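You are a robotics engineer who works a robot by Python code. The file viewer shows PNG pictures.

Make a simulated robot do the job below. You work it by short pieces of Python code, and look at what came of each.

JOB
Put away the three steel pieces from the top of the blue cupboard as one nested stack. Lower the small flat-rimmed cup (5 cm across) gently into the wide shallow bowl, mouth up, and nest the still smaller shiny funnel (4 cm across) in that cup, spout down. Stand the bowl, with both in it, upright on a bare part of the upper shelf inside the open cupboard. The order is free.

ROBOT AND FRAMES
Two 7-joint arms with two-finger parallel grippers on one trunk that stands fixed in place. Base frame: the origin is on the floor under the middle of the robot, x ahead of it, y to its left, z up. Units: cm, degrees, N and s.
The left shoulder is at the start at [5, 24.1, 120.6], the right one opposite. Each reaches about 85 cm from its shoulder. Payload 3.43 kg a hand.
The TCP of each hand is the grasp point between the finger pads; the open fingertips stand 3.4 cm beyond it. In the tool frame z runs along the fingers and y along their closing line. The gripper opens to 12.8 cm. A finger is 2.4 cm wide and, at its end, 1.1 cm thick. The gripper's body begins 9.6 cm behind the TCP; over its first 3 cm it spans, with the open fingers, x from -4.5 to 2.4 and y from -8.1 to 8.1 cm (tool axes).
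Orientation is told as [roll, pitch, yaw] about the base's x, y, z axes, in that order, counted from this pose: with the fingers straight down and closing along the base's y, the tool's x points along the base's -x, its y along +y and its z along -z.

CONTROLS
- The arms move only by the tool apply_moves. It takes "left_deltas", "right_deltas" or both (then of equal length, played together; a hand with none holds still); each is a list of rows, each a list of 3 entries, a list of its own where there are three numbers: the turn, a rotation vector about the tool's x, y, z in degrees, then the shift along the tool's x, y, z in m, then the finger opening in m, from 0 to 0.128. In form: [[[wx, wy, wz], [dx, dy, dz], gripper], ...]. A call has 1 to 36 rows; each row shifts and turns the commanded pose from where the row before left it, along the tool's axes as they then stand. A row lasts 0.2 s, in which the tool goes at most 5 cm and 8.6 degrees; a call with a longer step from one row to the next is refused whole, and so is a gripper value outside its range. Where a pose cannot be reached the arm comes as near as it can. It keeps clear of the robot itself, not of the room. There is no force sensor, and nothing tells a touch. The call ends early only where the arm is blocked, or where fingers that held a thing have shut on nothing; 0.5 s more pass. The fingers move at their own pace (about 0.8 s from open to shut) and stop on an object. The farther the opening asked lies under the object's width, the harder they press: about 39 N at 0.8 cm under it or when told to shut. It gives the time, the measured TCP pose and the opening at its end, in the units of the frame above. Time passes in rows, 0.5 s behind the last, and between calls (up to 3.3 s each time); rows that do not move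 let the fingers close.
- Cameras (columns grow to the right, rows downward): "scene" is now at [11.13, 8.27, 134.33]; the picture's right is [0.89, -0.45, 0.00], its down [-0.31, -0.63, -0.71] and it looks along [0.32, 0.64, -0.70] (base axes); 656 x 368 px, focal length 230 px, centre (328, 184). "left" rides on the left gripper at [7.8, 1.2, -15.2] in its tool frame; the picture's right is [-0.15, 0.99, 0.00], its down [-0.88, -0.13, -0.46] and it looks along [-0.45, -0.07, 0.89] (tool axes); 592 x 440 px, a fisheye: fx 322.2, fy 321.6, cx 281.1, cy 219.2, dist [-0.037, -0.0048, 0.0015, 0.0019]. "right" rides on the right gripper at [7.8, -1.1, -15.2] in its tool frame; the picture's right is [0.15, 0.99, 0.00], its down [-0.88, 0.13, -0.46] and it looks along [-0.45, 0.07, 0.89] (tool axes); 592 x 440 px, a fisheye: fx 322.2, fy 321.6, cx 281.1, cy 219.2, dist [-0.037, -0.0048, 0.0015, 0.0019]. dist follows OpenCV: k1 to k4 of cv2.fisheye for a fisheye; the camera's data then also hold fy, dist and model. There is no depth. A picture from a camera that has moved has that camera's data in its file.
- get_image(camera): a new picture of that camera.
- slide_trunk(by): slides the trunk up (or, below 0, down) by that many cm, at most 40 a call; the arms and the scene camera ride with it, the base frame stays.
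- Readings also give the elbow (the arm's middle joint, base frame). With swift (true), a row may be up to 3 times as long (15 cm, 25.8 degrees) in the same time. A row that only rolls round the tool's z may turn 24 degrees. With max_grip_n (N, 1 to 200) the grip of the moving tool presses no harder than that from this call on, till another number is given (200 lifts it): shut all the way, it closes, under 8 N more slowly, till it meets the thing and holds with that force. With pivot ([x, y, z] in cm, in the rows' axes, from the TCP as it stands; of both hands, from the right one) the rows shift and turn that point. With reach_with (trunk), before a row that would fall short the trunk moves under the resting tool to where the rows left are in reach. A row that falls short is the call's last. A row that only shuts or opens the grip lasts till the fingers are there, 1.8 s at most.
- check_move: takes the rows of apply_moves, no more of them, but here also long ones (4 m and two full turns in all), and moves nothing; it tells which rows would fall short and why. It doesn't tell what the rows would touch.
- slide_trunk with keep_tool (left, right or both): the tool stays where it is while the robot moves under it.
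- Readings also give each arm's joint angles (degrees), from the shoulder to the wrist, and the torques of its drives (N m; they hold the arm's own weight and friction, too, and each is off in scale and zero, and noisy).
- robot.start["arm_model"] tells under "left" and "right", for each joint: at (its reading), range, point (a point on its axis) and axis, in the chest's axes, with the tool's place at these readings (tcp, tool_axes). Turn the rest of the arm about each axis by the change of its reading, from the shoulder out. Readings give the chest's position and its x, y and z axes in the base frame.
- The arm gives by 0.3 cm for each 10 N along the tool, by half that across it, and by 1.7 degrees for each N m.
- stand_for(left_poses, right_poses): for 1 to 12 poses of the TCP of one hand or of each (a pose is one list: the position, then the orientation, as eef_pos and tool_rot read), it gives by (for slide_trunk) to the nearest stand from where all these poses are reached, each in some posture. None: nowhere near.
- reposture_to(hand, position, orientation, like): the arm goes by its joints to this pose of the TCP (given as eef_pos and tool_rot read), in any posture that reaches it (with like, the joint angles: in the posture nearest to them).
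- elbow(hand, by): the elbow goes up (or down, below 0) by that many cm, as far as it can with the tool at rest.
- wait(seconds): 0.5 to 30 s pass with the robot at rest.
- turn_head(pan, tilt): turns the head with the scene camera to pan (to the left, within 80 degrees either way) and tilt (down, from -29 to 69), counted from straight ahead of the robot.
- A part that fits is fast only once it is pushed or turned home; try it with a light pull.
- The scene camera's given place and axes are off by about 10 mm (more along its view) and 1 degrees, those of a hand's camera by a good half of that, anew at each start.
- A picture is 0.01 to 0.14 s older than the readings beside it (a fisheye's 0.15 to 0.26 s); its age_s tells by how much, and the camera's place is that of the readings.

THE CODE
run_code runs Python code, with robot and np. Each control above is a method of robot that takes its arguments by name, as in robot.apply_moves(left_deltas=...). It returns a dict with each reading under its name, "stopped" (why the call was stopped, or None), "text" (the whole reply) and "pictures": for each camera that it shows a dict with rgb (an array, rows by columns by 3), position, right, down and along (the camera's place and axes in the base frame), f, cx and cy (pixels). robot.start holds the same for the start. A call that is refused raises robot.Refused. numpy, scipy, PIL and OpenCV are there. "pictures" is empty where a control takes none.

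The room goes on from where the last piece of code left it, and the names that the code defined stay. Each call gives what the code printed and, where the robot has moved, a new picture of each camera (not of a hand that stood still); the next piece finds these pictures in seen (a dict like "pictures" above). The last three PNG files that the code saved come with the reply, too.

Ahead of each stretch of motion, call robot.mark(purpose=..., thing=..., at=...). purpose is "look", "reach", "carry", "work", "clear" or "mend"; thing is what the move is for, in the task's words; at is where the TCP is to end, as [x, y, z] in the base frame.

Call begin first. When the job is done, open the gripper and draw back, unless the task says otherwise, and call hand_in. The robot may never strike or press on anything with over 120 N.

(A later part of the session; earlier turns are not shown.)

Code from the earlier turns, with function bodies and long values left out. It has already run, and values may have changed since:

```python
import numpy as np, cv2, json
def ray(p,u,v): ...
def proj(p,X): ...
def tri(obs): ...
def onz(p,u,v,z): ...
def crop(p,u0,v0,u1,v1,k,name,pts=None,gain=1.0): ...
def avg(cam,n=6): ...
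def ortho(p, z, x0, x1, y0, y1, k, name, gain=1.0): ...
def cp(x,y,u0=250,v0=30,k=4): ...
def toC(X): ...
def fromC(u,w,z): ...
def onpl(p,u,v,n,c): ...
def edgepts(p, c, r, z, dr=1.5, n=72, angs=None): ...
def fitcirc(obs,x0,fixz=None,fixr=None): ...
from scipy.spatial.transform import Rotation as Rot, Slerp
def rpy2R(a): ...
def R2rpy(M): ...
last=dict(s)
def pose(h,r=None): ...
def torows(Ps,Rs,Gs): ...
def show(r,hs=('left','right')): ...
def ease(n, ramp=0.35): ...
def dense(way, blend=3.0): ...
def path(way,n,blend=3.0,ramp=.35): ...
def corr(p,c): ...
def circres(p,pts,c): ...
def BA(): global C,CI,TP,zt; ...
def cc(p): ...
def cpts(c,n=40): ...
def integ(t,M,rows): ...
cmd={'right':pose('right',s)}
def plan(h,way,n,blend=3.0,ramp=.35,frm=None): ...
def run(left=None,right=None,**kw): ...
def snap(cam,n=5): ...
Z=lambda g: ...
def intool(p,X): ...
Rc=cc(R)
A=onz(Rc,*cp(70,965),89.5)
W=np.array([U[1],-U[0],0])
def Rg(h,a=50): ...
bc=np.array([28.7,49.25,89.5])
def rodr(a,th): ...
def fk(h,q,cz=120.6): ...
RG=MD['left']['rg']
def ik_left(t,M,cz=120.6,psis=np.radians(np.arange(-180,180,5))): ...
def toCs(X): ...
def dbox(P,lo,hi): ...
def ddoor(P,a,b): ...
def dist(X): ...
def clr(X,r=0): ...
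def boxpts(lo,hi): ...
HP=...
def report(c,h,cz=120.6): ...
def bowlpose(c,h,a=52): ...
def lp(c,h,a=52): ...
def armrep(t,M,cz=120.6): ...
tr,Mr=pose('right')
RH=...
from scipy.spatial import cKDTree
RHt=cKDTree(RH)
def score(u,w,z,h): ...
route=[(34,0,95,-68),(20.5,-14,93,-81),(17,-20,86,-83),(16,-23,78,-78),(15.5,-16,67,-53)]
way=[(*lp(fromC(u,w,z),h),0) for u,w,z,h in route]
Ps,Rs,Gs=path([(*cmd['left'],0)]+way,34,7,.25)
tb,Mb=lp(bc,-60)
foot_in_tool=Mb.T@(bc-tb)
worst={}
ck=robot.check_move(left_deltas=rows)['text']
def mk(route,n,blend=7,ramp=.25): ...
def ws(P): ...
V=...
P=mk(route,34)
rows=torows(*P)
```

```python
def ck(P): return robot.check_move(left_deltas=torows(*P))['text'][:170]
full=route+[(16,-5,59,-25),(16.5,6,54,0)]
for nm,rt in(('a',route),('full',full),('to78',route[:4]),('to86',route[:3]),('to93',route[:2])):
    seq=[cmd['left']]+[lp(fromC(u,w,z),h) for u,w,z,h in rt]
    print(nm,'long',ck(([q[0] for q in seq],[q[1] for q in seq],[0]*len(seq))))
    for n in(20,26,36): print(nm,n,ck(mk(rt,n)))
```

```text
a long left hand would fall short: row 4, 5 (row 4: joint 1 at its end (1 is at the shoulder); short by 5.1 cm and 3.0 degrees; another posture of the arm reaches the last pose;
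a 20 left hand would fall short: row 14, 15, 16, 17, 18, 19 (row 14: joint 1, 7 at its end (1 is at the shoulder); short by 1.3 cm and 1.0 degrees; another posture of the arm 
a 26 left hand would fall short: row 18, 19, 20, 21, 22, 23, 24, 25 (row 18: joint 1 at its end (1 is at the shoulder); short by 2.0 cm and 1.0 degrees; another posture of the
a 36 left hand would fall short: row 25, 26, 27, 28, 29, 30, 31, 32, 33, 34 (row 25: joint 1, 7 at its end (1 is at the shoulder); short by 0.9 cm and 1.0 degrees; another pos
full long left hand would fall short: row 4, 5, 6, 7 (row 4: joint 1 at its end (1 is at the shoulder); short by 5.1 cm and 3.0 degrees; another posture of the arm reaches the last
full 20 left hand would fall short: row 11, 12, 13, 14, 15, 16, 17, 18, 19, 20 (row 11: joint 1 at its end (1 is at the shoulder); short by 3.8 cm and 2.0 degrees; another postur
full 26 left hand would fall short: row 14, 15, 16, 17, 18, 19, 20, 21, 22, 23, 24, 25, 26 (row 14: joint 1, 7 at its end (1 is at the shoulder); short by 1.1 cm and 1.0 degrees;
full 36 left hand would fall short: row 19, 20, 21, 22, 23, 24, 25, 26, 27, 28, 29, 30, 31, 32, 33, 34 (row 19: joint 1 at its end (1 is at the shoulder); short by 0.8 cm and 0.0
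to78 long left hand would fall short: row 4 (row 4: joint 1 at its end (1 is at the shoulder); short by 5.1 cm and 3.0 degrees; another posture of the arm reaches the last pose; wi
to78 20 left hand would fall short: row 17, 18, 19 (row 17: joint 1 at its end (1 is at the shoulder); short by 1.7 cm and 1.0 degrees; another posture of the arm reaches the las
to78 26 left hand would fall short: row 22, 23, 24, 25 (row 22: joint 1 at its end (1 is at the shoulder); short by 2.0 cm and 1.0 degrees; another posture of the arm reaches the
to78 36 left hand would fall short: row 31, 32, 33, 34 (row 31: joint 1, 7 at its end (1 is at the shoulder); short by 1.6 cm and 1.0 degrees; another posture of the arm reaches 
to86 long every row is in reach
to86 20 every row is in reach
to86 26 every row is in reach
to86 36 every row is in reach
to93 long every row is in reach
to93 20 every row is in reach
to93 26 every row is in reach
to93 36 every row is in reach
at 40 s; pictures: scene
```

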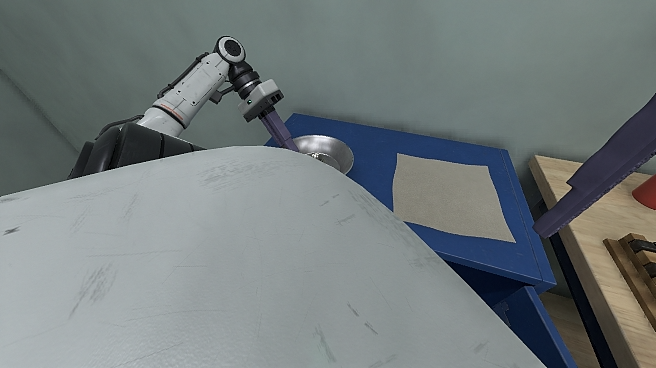

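```python
def simq(P,q0,cz=120.6,kn=0):
    q=np.array(q0,float);out=[]
    for t,M in zip(P[0],P[1]):
        for it in range(4):
            t1,M1,Ps_,As_=fk('left',q,cz)
            e=np.r_[(t-t1)/100,Rot.from_matrix(M@M1.T).as_rotvec()]
            J=np.r_[np.cross(As_,(t1-Ps_)/100).T,As_.T];Jp=np.linalg.pinv(J)
            q=q+np.degrees(Jp@e)+kn*(np.eye(7)-Jp@J)@(RG.mean(1)-q)
        out.append((q.copy(),Ps_[3]))
    return out
P=mk(route,34)
for i,(q,E) in enumerate(simq(P,last['left_joint angles'])):
    if i%3==0:print(i,q.round(0),toC(E).round(0))
import itertools,time
t0=time.time()
for p1 in [(34,0,94,-60),(34,0,94,-85),(38,-6,94,-60),(38,-6,94,-80),(28,8,94,-60),(28,8,94,-80),(34,0,100,-70),(30,4,94,-50)]:
    rt=[p1]+route[1:];seq=[cmd['left']]+[lp(fromC(u,w,z),h) for u,w,z,h in rt]
    print(p1,ck(([q[0] for q in seq],[q[1] for q in seq],[0]*len(seq))),round(time.time()-t0))
```

```text
0 [ -43.   57.   70.   84.  103. -109.    5.] [ 77. -11. 109.]
3 [ -43.   56.   70.   86.  104. -109.    6.] [ 77. -12. 109.]
6 [ -43.   54.   68.   97.  105. -106.   13.] [ 77. -12. 108.]
9 [ -42.   54.   62.  111.  107. -100.   23.] [ 77. -12. 107.]
12 [-40.  58.  53. 123. 107. -90.  34.] [ 76. -10. 108.]
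15 [-36.  67.  40. 132. 105. -77.  41.] [ 75.  -7. 111.]
18 [-31.  95.  18. 137. 109. -47.  46.] [ 70.   1. 123.]
21 [-52. 128.  18. 137.  98. -10.  62.] [ 57.   5. 131.]
24 [-91. 122.  45. 135.  40. -23. 109.] [ 57.   7. 119.]
27 [-120.  121.   62.  128.   15.  -29.  128.] [ 59.   5. 111.]
30 [-136.  122.   72.  122.   -1.  -32.  142.] [ 60.   3. 107.]
33 [-140.  123.   74.  120.   -4.  -32.  146.] [ 60.   2. 106.]
(34, 0, 94, -60) every row is in reach 0
(34, 0, 94, -85) left hand would fall short: row 4, 5 (row 4: joint 1 at its end (1 is at the shoulder); short by 5.1 cm and 3.0 degrees; another posture of the arm reaches the last pose; 1
(38, -6, 94, -60) left hand would fall short: row 4, 5 (row 4: joint 1, 2 at its end (1 is at the shoulder); short by 2.9 cm and 2.0 degrees; another posture of the arm reaches the last po 1
(38, -6, 94, -80) left hand would fall short: row 4, 5 (row 4: joint 1, 2 at its end (1 is at the shoulder); short by 2.9 cm and 2.0 degrees; another posture of the arm reaches the last po 1
(28, 8, 94, -60) left hand would fall short: row 4, 5 (row 4: joint 1 at its end (1 is at the shoulder); short by 5.1 cm and 3.0 degrees; another posture of the arm reaches the last pose; 2
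(28, 8, 94, -80) left hand would fall short: row 4, 5 (row 4: joint 1 at its end (1 is at the shoulder); short by 4.1 cm and 2.0 degrees; another posture of the arm reaches the last pose; 2
(34, 0, 100, -70) left hand would fall short: row 4, 5 (row 4: joint 1 at its end (1 is at the shoulder); short by 5.1 cm and 3.0 degrees; another posture of the arm reaches the last pose; 2
(30, 4, 94, -50) left hand would fall short: row 4, 5 (row 4: joint 1, 2 at its end (1 is at the shoulder); short by 2.9 cm and 2.0 degrees; another posture of the arm reaches the last po 3
at 40 s; pictures: scene
```

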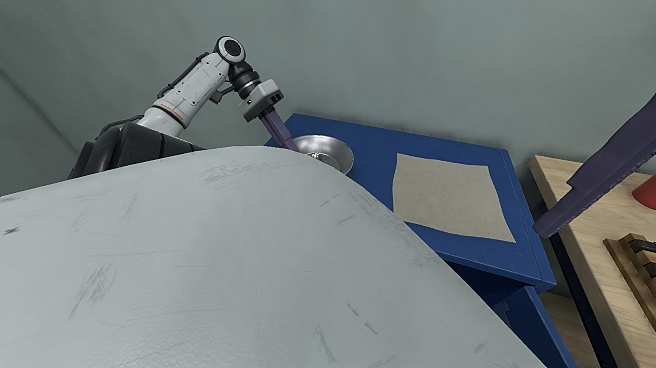

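```python
def armclr(q,cz=120.6):
    Ps_=fk('left',q,cz)[2];Sh,E,Wp=Ps_[1],Ps_[3],Ps_[5];l=np.linspace(0,1,8)[:,None]
    return clr(np.r_[Sh+(E-Sh)*l,E+(Wp-E)*l],np.r_[np.full(8,6),np.linspace(6,4.5,8)])
tail=[(16,-5,59,-25),(16.5,6,54,0),(17,16.5,51,18)]
for nm in 'abde':
    P=mk(V[nm]+tail,90,7,.02)
    us=[toC(t)[0] for t in P[0]]
    base=simq(P,last['left_joint angles'])
    for ut in(35,33,31,29):
        i=int(np.argmax(np.array(us)<ut))
        for ps in(18,28):
            sol=[x for x in ik_left(P[0][i],P[1][i],120.6,np.radians([ps])) if x[1][1]<90]
            if not sol: continue
            o=simq((P[0][i:],P[1][i:]),sol[0][1]);cl=[armclr(q) for q,E in o]
            print(nm,'stop',toC(P[0][i]).round(0),'arrive',base[i][0][:3].round(0),round(base[i][1][2]),'psi',ps,'Ez',round(sol[0][3][2]),'maxq2',round(max(q[1] for q,E in o)),'minclr',min(cl),'end',o[-1][0].round(0),toC(o[-1][1]).round(0))
```

```text
a stop [35. -3. 98.] arrive [-36.  69.  37.] 112 psi 18 Ez 100 maxq2 48 minclr (4.2, 'post') end [  7. -21.  32.  60. -27. -20.  92.] [ 40. -27.  92.]
a stop [35. -3. 98.] arrive [-36.  69.  37.] 112 psi 28 Ez 104 maxq2 59 minclr (4.2, 'post') end [  5. -17.  23.  60. -29. -22. 103.] [ 42. -26.  91.]
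a stop [33. -5. 98.] arrive [-34.  75.  31.] 114 psi 18 Ez 99 maxq2 44 minclr (4.2, 'post') end [  8. -22.  34.  60. -25. -19.  88.] [ 40. -27.  92.]
a stop [33. -5. 98.] arrive [-34.  75.  31.] 114 psi 28 Ez 102 maxq2 54 minclr (4.2, 'post') end [  6. -19.  27.  60. -28. -21.  97.] [ 41. -26.  91.]
a stop [31. -6. 98.] arrive [-32.  84.  24.] 118 psi 18 Ez 97 maxq2 41 minclr (4.2, 'post') end [  8. -23.  36.  60. -24. -19.  85.] [ 39. -27.  92.]
a stop [31. -6. 98.] arrive [-32.  84.  24.] 118 psi 28 Ez 101 maxq2 50 minclr (4.2, 'post') end [  7. -20.  30.  60. -27. -20.  94.] [ 40. -27.  92.]
a stop [28. -9. 96.] arrive [-37. 101.  20.] 125 psi 18 Ez 95 maxq2 34 minclr (4.2, 'post') end [  9. -24.  39.  60. -23. -18.  81.] [ 39. -27.  92.]
a stop [28. -9. 96.] arrive [-37. 101.  20.] 125 psi 28 Ez 98 maxq2 43 minclr (4.2, 'post') end [  8. -21.  34.  60. -26. -20.  89.] [ 40. -27.  92.]
b stop [35. -2. 98.] arrive [-34.  69.  36.] 111 psi 18 Ez 101 maxq2 50 minclr (3.2, 'top') end [  6. -18.  26.  60. -28. -21.  99.] [ 41. -26.  91.]
b stop [35. -2. 98.] arrive [-34.  69.  36.] 111 psi 28 Ez 104 maxq2 61 minclr (3.8, 'top') end [  4. -14.  17.  60. -30. -24. 110.] [ 43. -25.  91.]
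b stop [33. -3. 98.] arrive [-32.  75.  30.] 114 psi 18 Ez 99 maxq2 46 minclr (3.1, 'top') end [  6. -19.  29.  60. -28. -21.  96.] [ 41. -26.  91.]
b stop [33. -3. 98.] arrive [-32.  75.  30.] 114 psi 28 Ez 103 maxq2 56 minclr (3.4, 'top') end [  5. -16.  21.  60. -30. -23. 105.] [ 43. -26.  91.]
b stop [31. -5. 98.] arrive [-29.  85.  23.] 118 psi 18 Ez 98 maxq2 43 minclr (3.1, 'top') end [  7. -20.  31.  60. -27. -20.  92.] [ 40. -27.  92.]
b stop [31. -5. 98.] arrive [-29.  85.  23.] 118 psi 28 Ez 102 maxq2 51 minclr (3.2, 'top') end [  5. -17.  25.  60. -29. -22. 101.] [ 42. -26.  91.]
b stop [29. -6. 98.] arrive [-31.  98.  19.] 124 psi 18 Ez 97 maxq2 39 minclr (3.0, 'top') end [  8. -21.  33.  60. -26. -20.  89.] [ 40. -27.  92.]
b stop [29. -6. 98.] arrive [-31.  98.  19.] 124 psi 28 Ez 100 maxq2 48 minclr (3.1, 'top') end [  6. -18.  27.  60. -28. -21.  98.] [ 41. -26.  91.]
d stop [34. -1. 99.] arrive [-34.  77.  34.] 115 psi 18 Ez 101 maxq2 49 minclr (3.1, 'top') end [  7. -20.  31.  60. -27. -20.  92.] [ 40. -27.  92.]
d stop [34. -1. 99.] arrive [-34.  77.  34.] 115 psi 28 Ez 104 maxq2 59 minclr (3.8, 'top') end [  5. -17.  24.  60. -29. -22. 102.] [ 42. -26.  91.]
d stop [32. -3. 98.] arrive [-33.  85.  27.] 118 psi 18 Ez 100 maxq2 46 minclr (2.8, 'top') end [  8. -21.  34.  60. -26. -20.  89.] [ 40. -27.  92.]
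d stop [32. -3. 98.] arrive [-33.  85.  27.] 118 psi 28 Ez 103 maxq2 54 minclr (3.4, 'top') end [  6. -19.  27.  60. -28. -21.  97.] [ 41. -26.  91.]
d stop [31. -3. 98.] arrive [-33.  91.  25.] 121 psi 18 Ez 99 maxq2 44 minclr (2.8, 'top') end [  8. -22.  35.  60. -25. -19.  87.] [ 39. -27.  92.]
d stop [31. -3. 98.] arrive [-33.  91.  25.] 121 psi 28 Ez 102 maxq2 53 minclr (3.3, 'top') end [  6. -19.  29.  60. -28. -21.  96.] [ 41. -26.  91.]
d stop [29. -5. 98.] arrive [-37. 102.  24.] 125 psi 18 Ez 98 maxq2 40 minclr (2.6, 'top') end [  9. -23.  37.  60. -24. -19.  84.] [ 39. -27.  92.]
d stop [29. -5. 98.] arrive [-37. 102.  24.] 125 psi 28 Ez 101 maxq2 48 minclr (3.1, 'top') end [  7. -20.  31.  60. -27. -20.  93.] [ 40. -27.  92.]
e stop [35. -2. 99.] arrive [-36.  67.  39.] 111 psi 18 Ez 101 maxq2 50 minclr (4.0, 'top') end [  6. -18.  27.  60. -28. -21.  98.] [ 41. -26.  91.]
e stop [35. -2. 99.] arrive [-36.  67.  39.] 111 psi 28 Ez 105 maxq2 63 minclr (4.2, 'post') end [  4. -14.  18.  60. -30. -24. 110.] [ 43. -25.  91.]
e stop [33. -3. 98.] arrive [-34.  73.  33.] 113 psi 18 Ez 100 maxq2 46 minclr (3.7, 'top') end [  7. -20.  30.  60. -27. -20.  94.] [ 41. -27.  92.]
e stop [33. -3. 98.] arrive [-34.  73.  33.] 113 psi 28 Ez 103 maxq2 56 minclr (4.2, 'post') end [  5. -16.  23.  60. -29. -22. 104.] [ 42. -26.  91.]
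e stop [31. -4. 98.] arrive [-31.  82.  26.] 117 psi 18 Ez 98 maxq2 43 minclr (3.4, 'top') end [  7. -21.  33.  60. -26. -20.  90.] [ 40. -27.  92.]
e stop [31. -4. 98.] arrive [-31.  82.  26.] 117 psi 28 Ez 102 maxq2 52 minclr (4.1, 'top') end [  6. -18.  26.  60. -28. -21.  99.] [ 41. -26.  91.]
e stop [28. -6. 98.] arrive [-31.  95.  20.] 123 psi 18 Ez 97 maxq2 39 minclr (3.3, 'top') end [  8. -22.  35.  60. -25. -19.  87.] [ 39. -27.  92.]
e stop [28. -6. 98.] arrive [-31.  95.  20.] 123 psi 28 Ez 100 maxq2 48 minclr (3.8, 'top') end [  6. -19.  29.  60. -28. -21.  96.] [ 41. -26.  91.]
at 40 s; pictures: none, as the robot has not moved
```

```python
rows=plan('left',[(*lp(fromC(25,-9,94),-77),0)],17,ramp=.45)
print(robot.check_move(left_deltas=rows)['text'])
r=run(left=rows)
route2=[(20.5,-14,92.7,-81),(17,-20,86,-83),(16,-23,78,-78),(15.5,-16,67,-53)]
P=mk(route2,22,6,.35);print(ws(P),ck(P))
q0=last['left_joint angles']
for ps in (None,25,30,35,40):
    q=q0 if ps is None else [x for x in ik_left(*cmd['left'],120.6,np.radians([ps])) if x[1][1]<90][0][1]
    o=simq(mk(route2+tail,70,6,.02),q);print(ps,o[0][1].round(0),'maxq2',round(max(q[1] for q,E in o)),min(armclr(q) for q,E in o),o[-1][0].round(0))
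L19=snap('left');R19=snap('right',8)
crop(L19,0,0,592,440,2,'a.png',gain=1.5);crop(R19,170,0,570,300,3,'b.png',gain=1.6)
```

```text
left max step 3.55 cm 1.82 deg
every row is in reach
t 43.5 stopped None chest [-0.02, 0.11, 120.65]
left [31.08, 25.36, 98.63] [-37.9, -0.3, 12.9] w 0.86 q [-34.6, 73.0, 34.6, 133.5, 105.7, -71.3, 43.3] tau [5.23, 6.79, 5.82, 1.3, 1.15, 1.02, -0.01] elb [1.88, 54.1, 112.98]
 cmd [31.27 25.59 98.61] [-38.  -0.  13.]
{'arm': 4.3, 'hand': 4.2, 'bowl': 5.1, 'rh': 11.3, 'q4': 137.0} every row is in reach
None [  2.  54. 113.] maxq2 155 (0.6, 'top') [-155.  155.  105.   60.  -11.  -44.  190.]
25 [  4.  49. 102.] maxq2 53 (4.2, 'post') [  6. -19.  28.  60. -28. -21.  97.]
30 [  3.  50. 104.] maxq2 58 (4.2, 'post') [  5. -17.  24.  60. -29. -22. 102.]
35 [  3.  52. 106.] maxq2 65 (4.2, 'post') [  4. -15.  20.  60. -30. -23. 107.]
40 [  2.  53. 108.] maxq2 73 (4.2, 'post') [  3. -12.  15.  60. -31. -25. 113.]
at 43 s; pictures: scene, left, a.png, b.png
```

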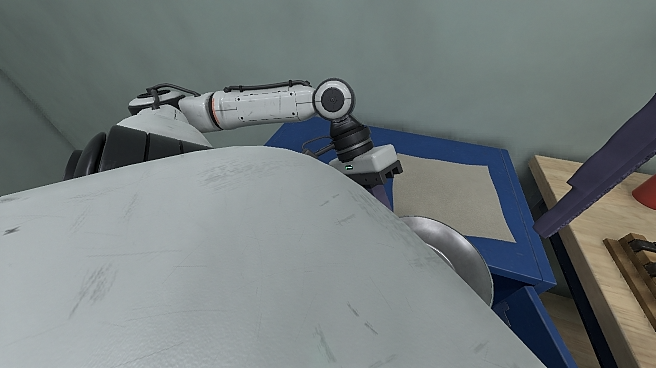

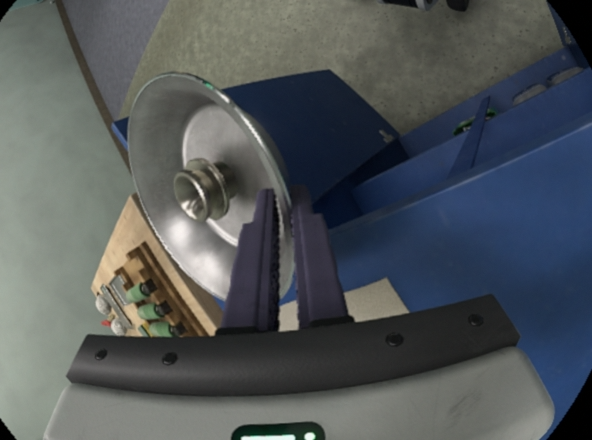

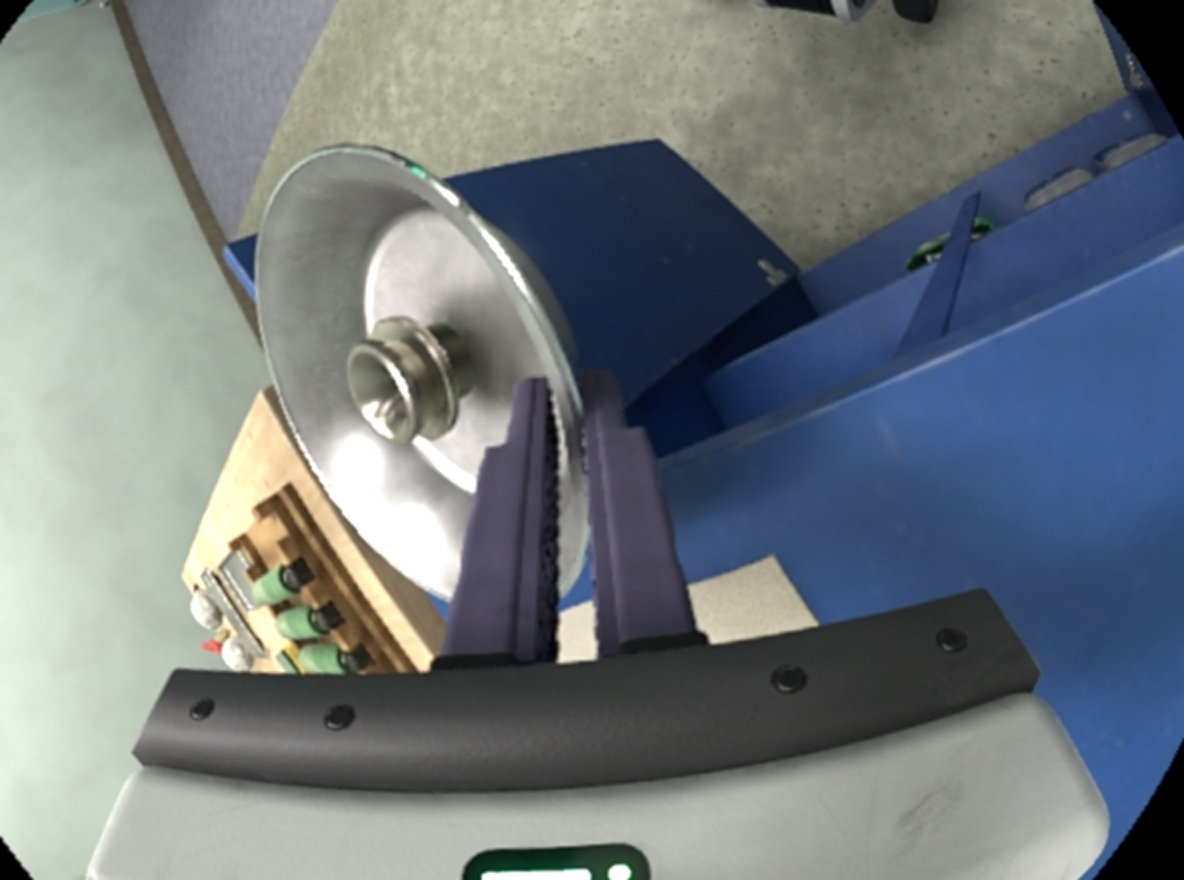

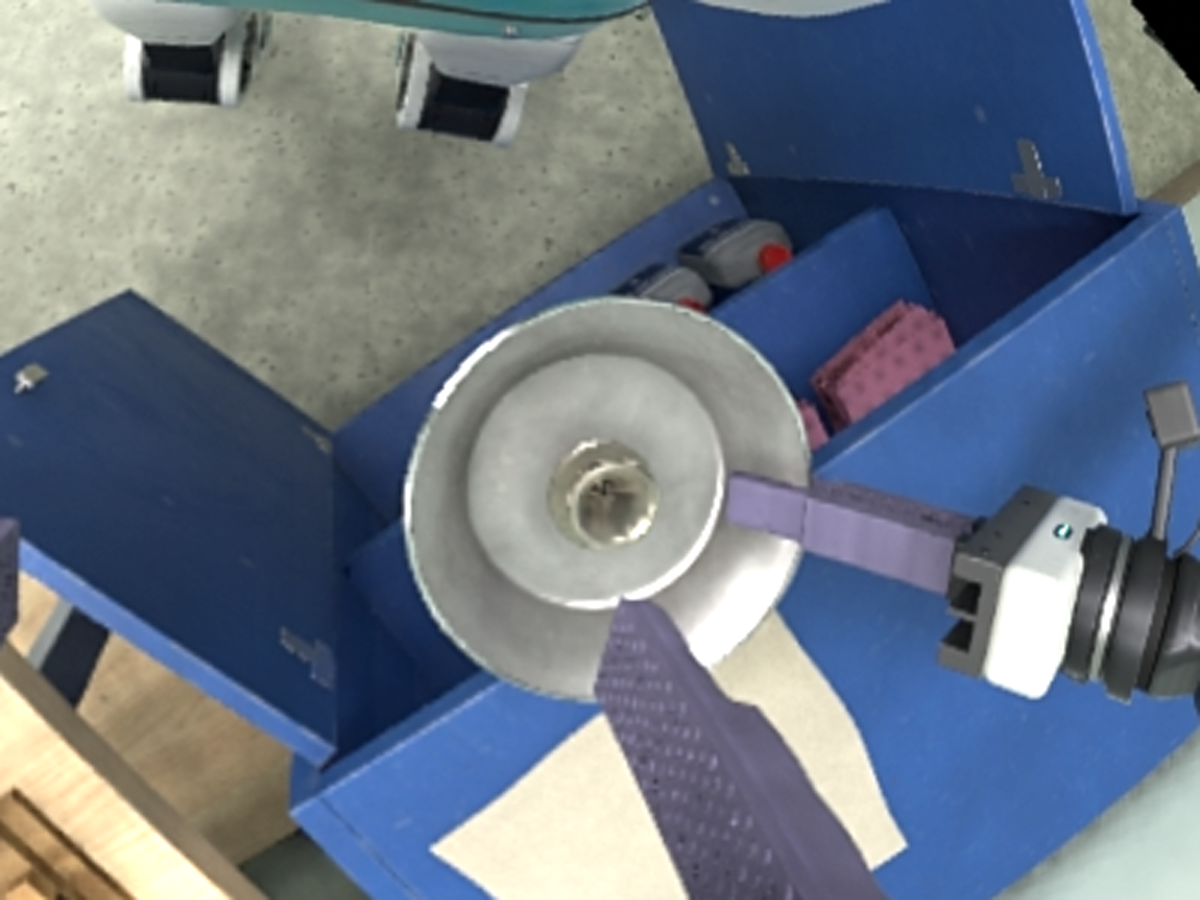

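```python
r=robot.elbow(hand='left',by=-8);last=r;show(r,['left'])
P=mk(route2,22,6,.35);print(ck(P))
o=simq(mk(route2+tail,70,6,.02),last['left_joint angles']);print('maxq2',round(max(q[1] for q,E in o)),min(armclr(q) for q,E in o))
for q,E in o[::7]:print(q.round(0),toC(E).round(0),E.round(0),armclr(q))
print('shelf FR',tri([(cc(L19),353,188.5),(Rc,*cp(146,630))]),toC(tri([(cc(L19),352,192),(Rc,*cp(146,645))])[0]))
```

```text
t 44.9 stopped None chest [-0.02, 0.1, 120.63]
left [31.08, 25.41, 98.62] [-37.9, -0.2, 12.9] w 0.86 q [-22.7, 66.1, 27.3, 133.4, 102.0, -79.5, 45.3] tau [5.0, 7.98, 5.36, 1.9, 1.13, 1.19, 0.03] elb [2.13, 52.82, 109.18]
every row is in reach
maxq2 76 (4.2, 'post')
[-23.  66.  27. 133. 102. -79.  45.] [ 73.  -5. 109.] [  2.  53. 109.] (14.3, 'top')
[  4.  74. -10. 137.  96. -66.  53.] [ 70.  -1. 112.] [  8.  54. 112.] (16.3, 'top')
[  9.  59. -27. 137.  76. -69.  60.] [ 66.  -2. 104.] [  9.  50. 104.] (9.1, 'top')
[  1.  52. -35. 135.  58. -62.  63.] [ 66.  -5. 101.] [  7.  48. 101.] (6.3, 'top')
[-10.  48. -36. 129.  43. -52.  69.] [68. -9. 99.] [ 3. 46. 99.] (7.2, 'top')
[-18.  41. -33. 120.  29. -44.  76.] [ 69. -14.  97.] [-1. 44. 97.] (6.0, 'ldoor')
[-23.  30. -27. 111.  18. -38.  84.] [ 68. -19.  95.] [-4. 39. 95.] (5.9, 'ldoor')
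[-23.  18. -20. 101.   8. -35.  90.] [ 64. -24.  93.] [-5. 33. 93.] (8.7, 'post')
[-19.   5. -11.  90.  -3. -32.  97.] [ 58. -27.  91.] [-3. 27. 91.] (7.6, 'post')
[-10.  -5.   0.  76. -16. -29. 105.] [ 51. -28.  90.] [ 2. 21. 90.] (5.3, 'post')
[  3. -11.  13.  60. -31. -25. 116.] [ 44. -25.  90.] [ 9. 19. 90.] (4.2, 'post')
shelf FR (array([56.66,  8.77, 48.51]), [0.06, 0.06]) [ 3.04  3.05 48.91]
at 45 s; pictures: scene
```

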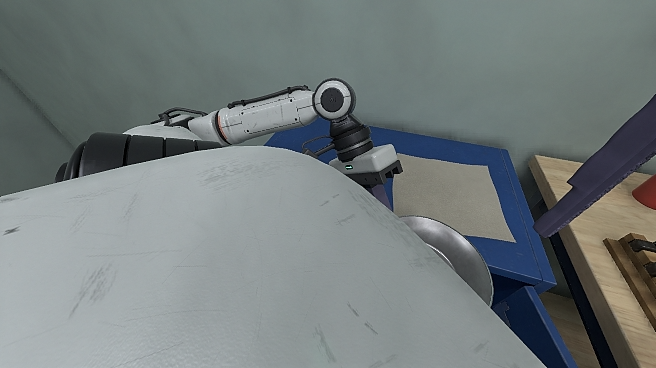

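```python
r=run(left=torows(*P))
L20=snap('left');R20=snap('right',8)
crop(L20,0,0,592,440,2,'a.png',gain=1.8);crop(R20,170,0,570,300,3,'b.png',gain=1.6)
```

```text
t 49.5 stopped None chest [-0.02, 0.1, 120.62]
left [29.1, 12.28, 71.71] [-37.9, 0.1, 36.7] w 0.86 q [-18.4, 41.1, -33.0, 120.0, 29.3, -43.2, 76.4] tau [3.51, 3.68, 2.32, 7.42, 0.4, 1.64, 0.0] elb [-1.1, 43.85, 96.94]
 cmd [29.28 12.17 71.61] [-38.   0.  37.]
at 50 s; pictures: scene, left, a.png, b.png
```

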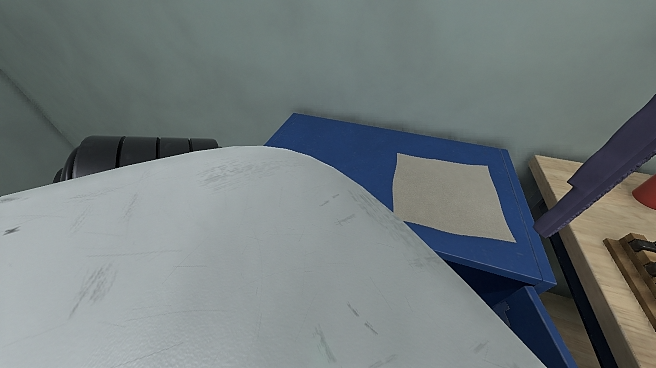

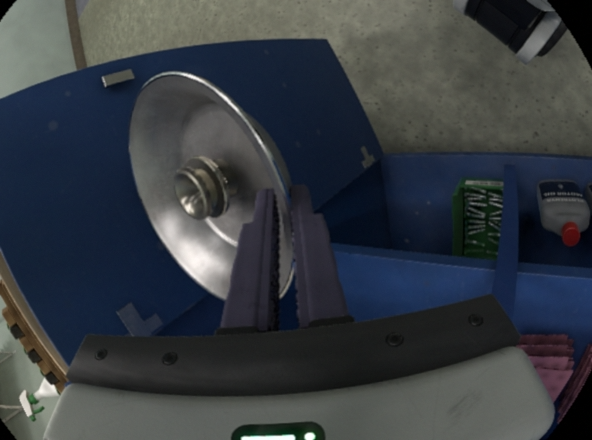

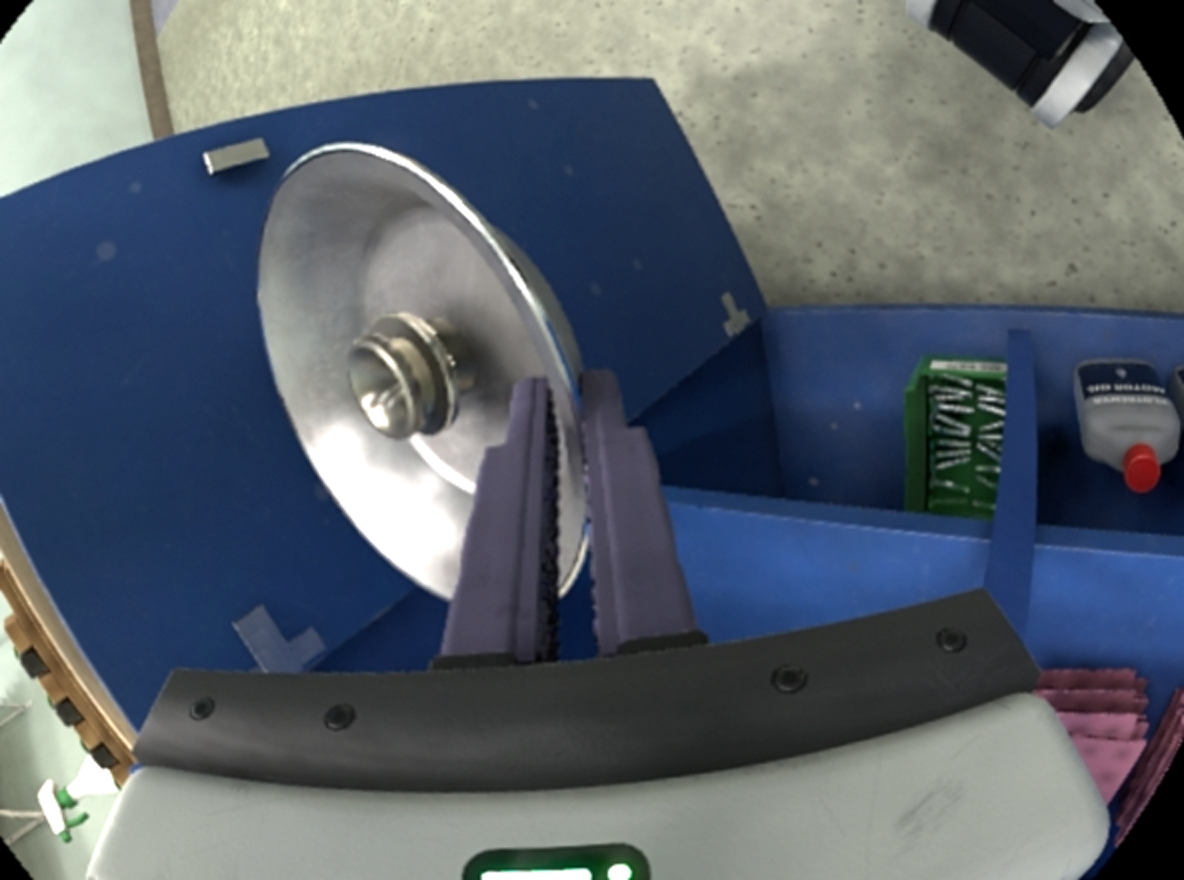

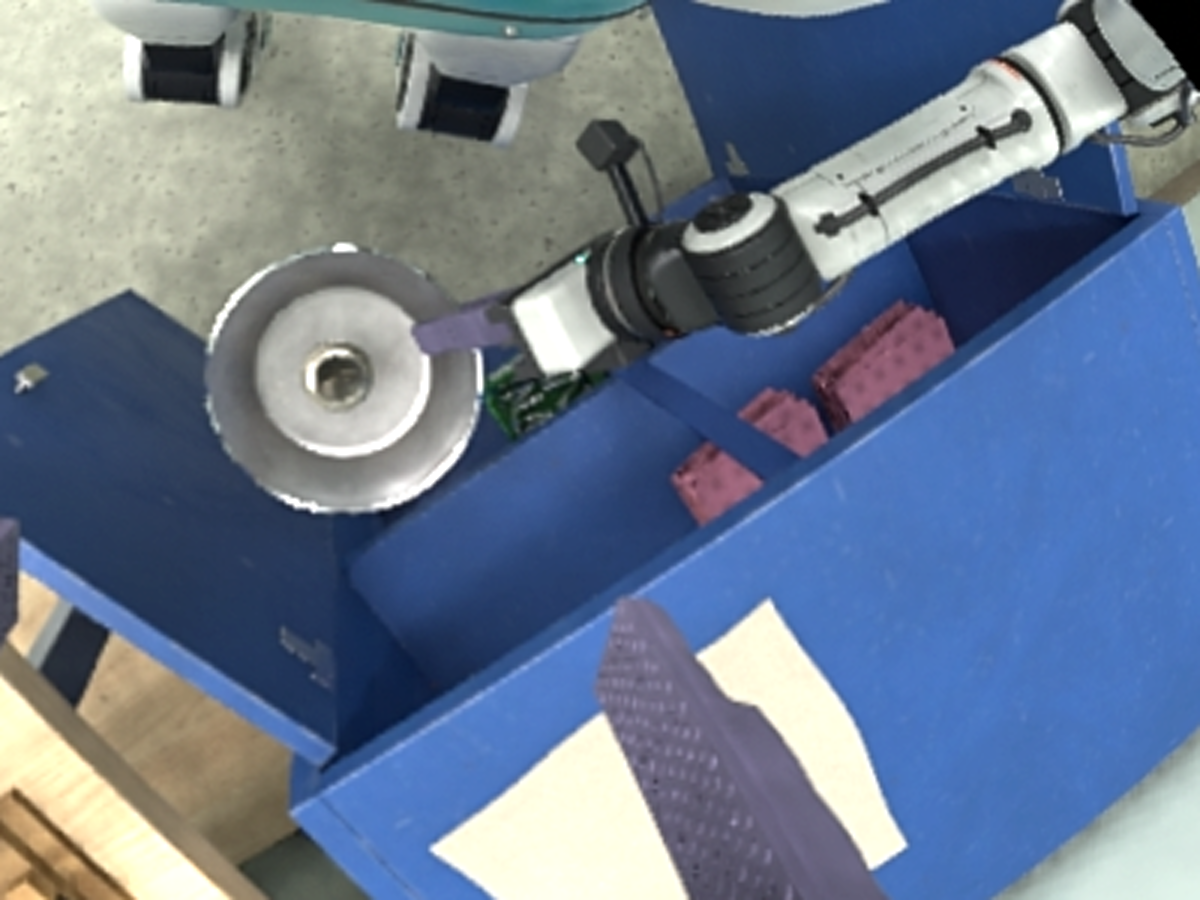

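```python
crop(L20,320,200,592,360,5,'a.png',gain=2.2);crop(L19,330,50,592,240,5,'b.png',gain=2.2);crop(R20,270,110,420,240,8,'c.png',gain=2.2)
```

```text
at 50 s; pictures: a.png, b.png, c.png
```

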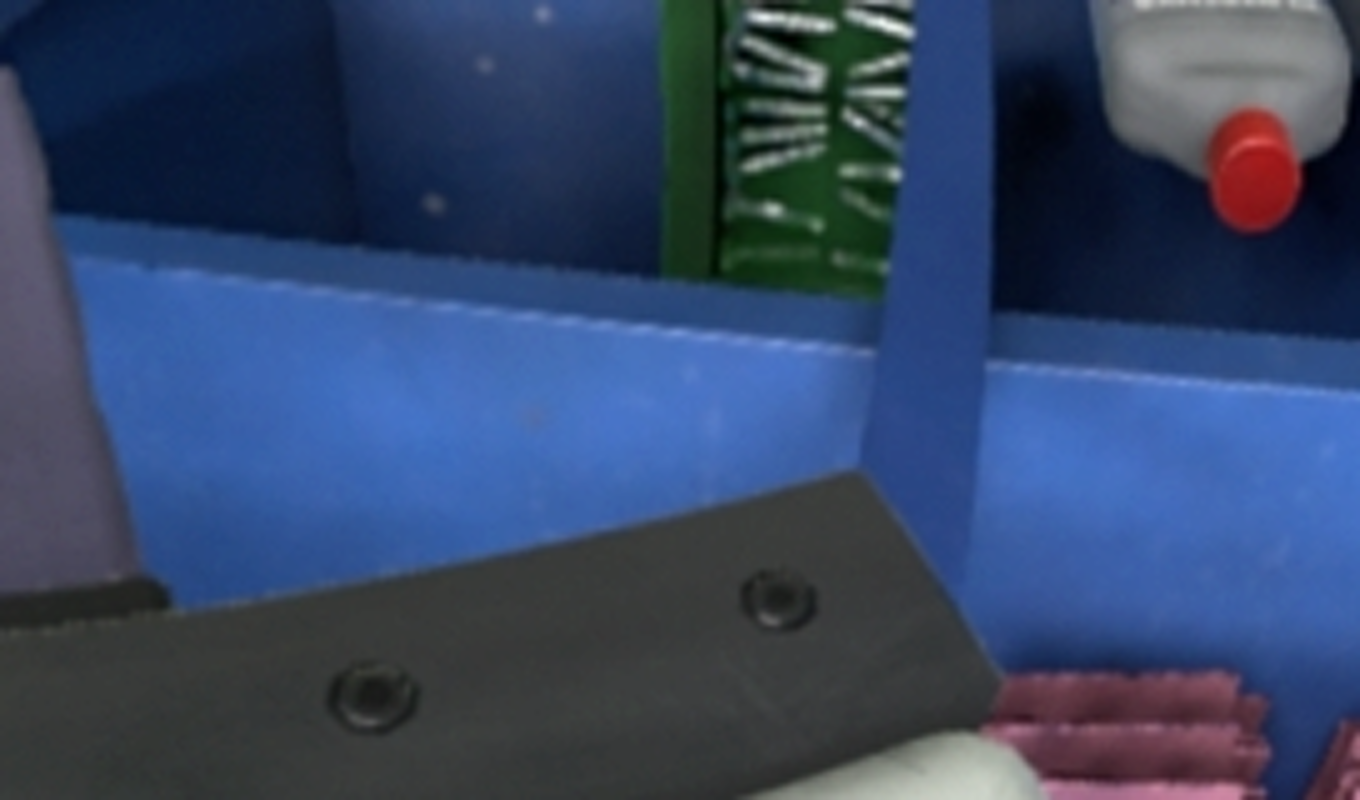

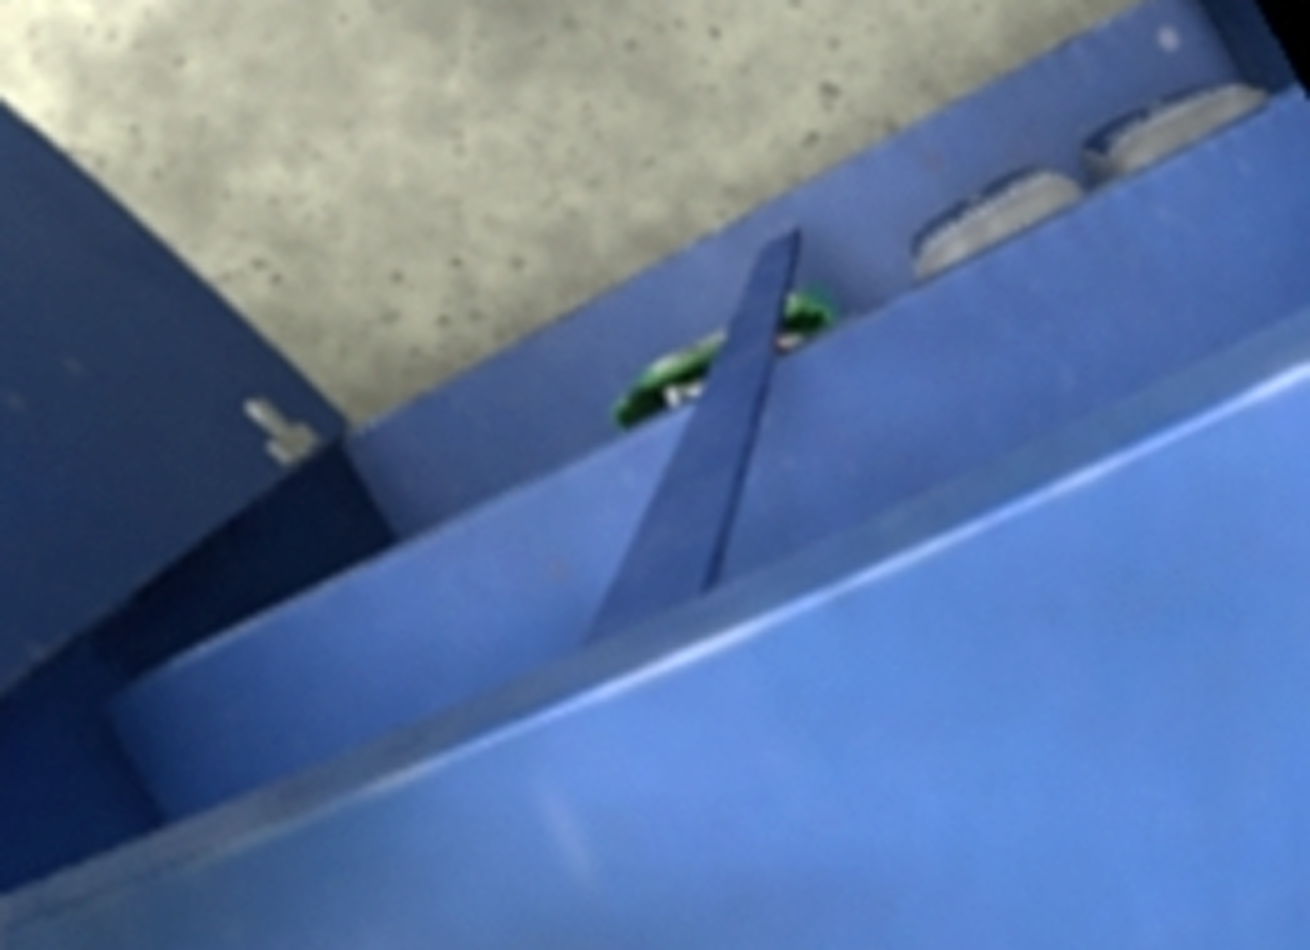

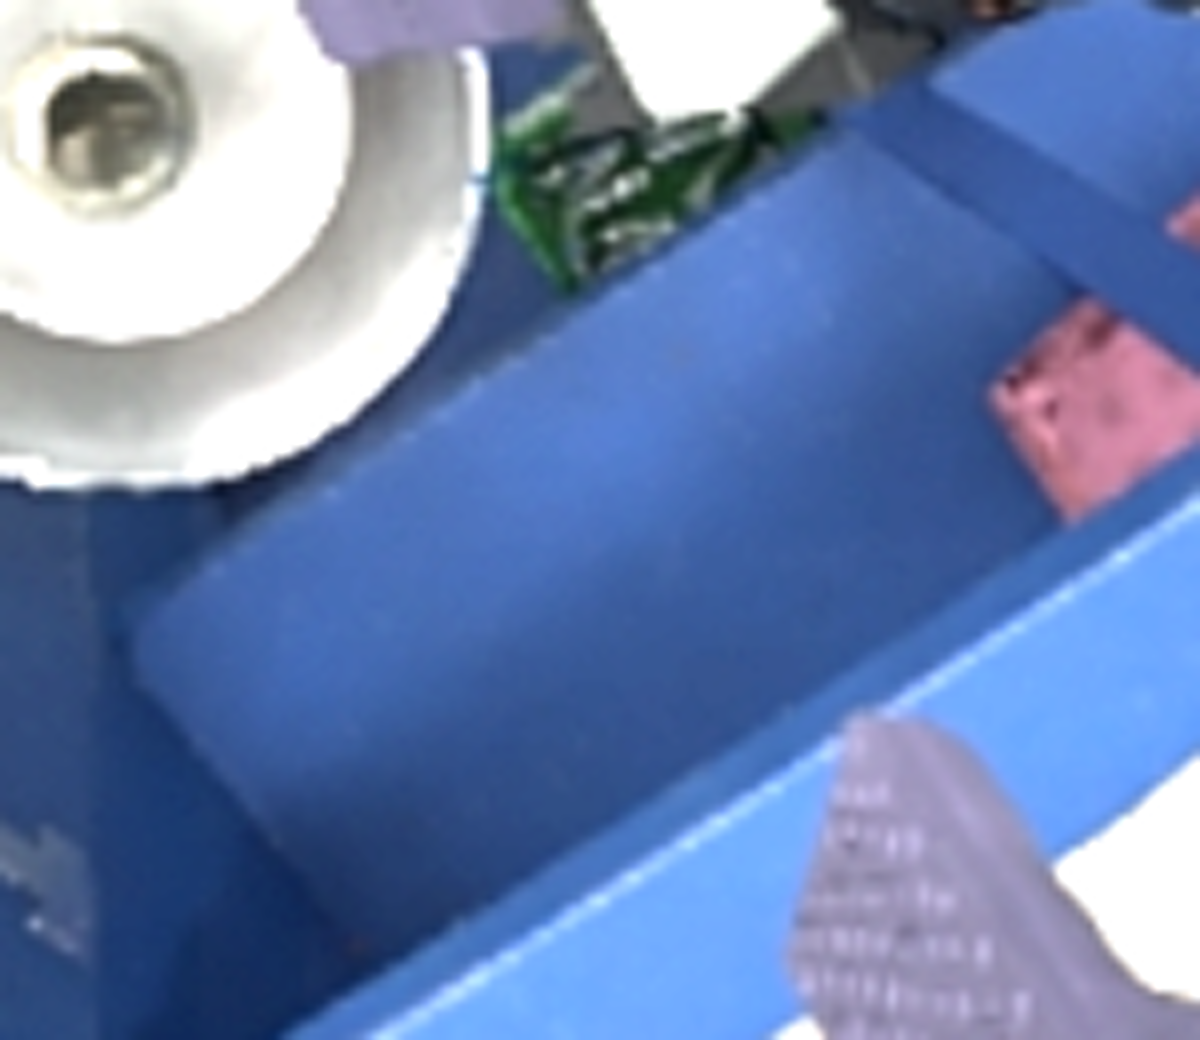

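```python
a20=lambda x,y:(cc(L20),*cp(x,y,320,200,5));a19=lambda x,y:(cc(L19),*cp(x,y,330,50,5));aR=lambda x,y:(cc(R20),*cp(x,y,270,110,8))
X,e_=tri([a20(535,417),a19(558,570),aR(682,350)]);print('stain',toC(X),e_)
X,e_=tri([a20(535,417),a19(558,570)]);print('stain L only',toC(X),e_)
def line_wz(obs):
    Aa=[];b=[]
    for p,u,v in obs:
        o,d=ray(p,u,v);o2=np.array([(o-A)@W,o[2]]);d2=np.array([d@W,d[2]]);d2/=np.linalg.norm(d2);n=np.array([-d2[1],d2[0]]);Aa.append(n);b.append(n@o2)
    x=np.linalg.lstsq(np.array(Aa),np.array(b),rcond=None)[0];return x.round(2),(np.array(Aa)@x-b).round(2)
o20=[a20(150,267),a20(450,305),a20(800,346),a20(1050,368),a20(1300,389)]
o19=[a19(200,652),a19(400,553),a19(600,458),a19(900,303),a19(1200,146)]
oR=[aR(330,492),aR(480,385),aR(620,291),aR(760,195)]
print(line_wz(o20+o19),line_wz(o20+oR),line_wz(o20+o19+oR),sep='\n')
print('post foot',toC(tri([(cc(L20),504.5,165),a19(768,243),(Rc,*cp(388,302))])[0]),toC(tri([(cc(L20),515,165.5),a19(796,230),(Rc,*cp(408,290))])[0]))
print('bottom right',toC(tri([(cc(L20),382,158),a19(345,438),(Rc,*cp(122,462))])[0]))
print('door catch',toC(tri([(cc(L20),118,78),(Rc,180,126)])[0]),'door foot',toC(tri([(cc(L20),326.5,39),(Rc,213,96.5),(cc(L19),329.5,69.5)])[0]))
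for o in (aR(135,665),aR(350,940),a19(108,715),a19(160,820),aR(990,400),aR(1070,520)):print(toC(onz(*o,47.3)))
```

```text
stain [25.99  5.84 48.46] [0.12, 0.24, 0.15]
stain L only [25.88  6.02 48.25] [0.16, 0.16]
(array([ 2.67, 48.1 ]), array([ 0.02,  0.  , -0.05,  0.01,  0.01,  0.22,  0.1 , -0.14, -0.11, -0.07]))
(array([ 2.55, 48.27]), array([ 0.02,  0.  , -0.05,  0.01,  0.01, -0.09,  0.04,  0.  ,  0.05]))
(array([ 2.65, 48.1 ]), array([ 0.01, -0.01, -0.06, -0.  , -0.  ,  0.2 ,  0.08, -0.17, -0.13, -0.09, -0.04,  0.08,  0.04,  0.09]))
post foot [36.01  1.53  7.64] [38.43  1.5   8.2 ]
bottom right [ 4.16 -0.91  9.72]
door catch [ -3.03 -30.77  64.93] door foot [ -5.04 -34.04   6.99]
[ 2.36  4.2  47.3 ]
[ 2.14 18.93 47.3 ]
[ 1.64  3.25 47.3 ]
[ 1.09  9.02 47.3 ]
[35.13 14.75 47.3 ]
[35.5  20.97 47.3 ]
at 50 s; pictures: none, as the robot has not moved
```

```python
route3=[(16,-6,59.5,-27),(16.7,5,55,-4)]
fin=[(17,15.8,52,13),(17,15.8,48,13)]
Pf=mk(route3+fin,36,4,.1);print(ck(Pf))
o=simq(Pf,last['left_joint angles'])
for (q,E),t,M in list(zip(o,Pf[0],Pf[1]))[::4]:
    c=t+M@foot_in_tool;print(q.round(0),E.round(0),armclr(q),clr(t+HP@M.T),clr(cpts([c[0],c[1],c[2]+4,9.8])))
P=mk(route3,19,5,.4);rows=torows(*P);c_=ck(P);print(c_,max(np.linalg.norm(x[0]) for x in rows),max(np.linalg.norm(x[1]) for x in rows))
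if 'every row' in c_ and 'every row' in ck(Pf):
    robot.mark(purpose='carry',thing='bowl with cup and funnel',at=[float(x) for x in lp(fromC(17,15.8,48.2),13)[0].round(1)])
    r=run(left=rows)
    L21=snap('left');R21=snap('right',8)
    crop(L21,0,0,592,440,2,'a.png',gain=2.0);crop(R21,170,0,570,300,3,'b.png',gain=1.6)
```

```text
every row is in reach
[-19.  41. -33. 120.  29. -43.  77.] [-1. 43. 97.] (6.0, 'ldoor') (7.8, 'top') (6.0, 'rdoor')
[-20.  37. -31. 117.  25. -41.  79.] [-2. 42. 96.] (5.8, 'ldoor') (8.4, 'top') (5.5, 'rdoor')
[-23.  31. -27. 111.  18. -38.  84.] [-4. 39. 95.] (5.9, 'ldoor') (8.0, 'post') (4.8, 'rdoor')
[-24.  23. -22. 105.  11. -36.  88.] [-5. 35. 93.] (7.3, 'ldoor') (7.1, 'post') (4.3, 'rdoor')
[-22.  15. -18.  98.   6. -34.  92.] [-5. 32. 92.] (8.3, 'post') (5.6, 'post') (3.8, 'rdoor')
[-19.   8. -12.  92.  -1. -33.  97.] [-3. 28. 91.] (7.2, 'post') (4.3, 'post') (4.4, 'rwall')
[-14.   2.  -6.  84.  -7. -32. 101.] [-1. 25. 90.] (5.5, 'post') (3.2, 'post') (4.7, 'rwall')
[ -7.  -3.  -0.  75. -13. -30. 105.] [ 3. 23. 90.] (3.4, 'post') (2.4, 'post') (4.8, 'rwall')
[  0.  -6.   6.  62. -21. -25. 111.] [ 7. 21. 90.] (2.6, 'post') (2.4, 'post') (5.0, 'rwall')
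[  5.  -7.  10.  51. -27. -18. 114.] [ 9. 21. 90.] (2.6, 'post') (2.4, 'post') (5.0, 'rwall')
every row is in reach 4.358468997906908 0.016222115218464304
t 53.6 stopped None chest [-0.01, 0.12, 120.64]
left [39.32, 20.69, 59.66] [-37.8, 0.1, 86.0] w 0.86 q [-17.2, 3.9, -8.6, 87.7, -4.2, -32.6, 98.6] tau [5.25, 0.4, -0.3, 7.89, 0.02, 1.63, 0.03] elb [-2.35, 25.71, 90.24]
 cmd [39.36 20.6  59.61] [-38.  -0.  86.]
at 54 s; pictures: scene, left, a.png, b.png
```

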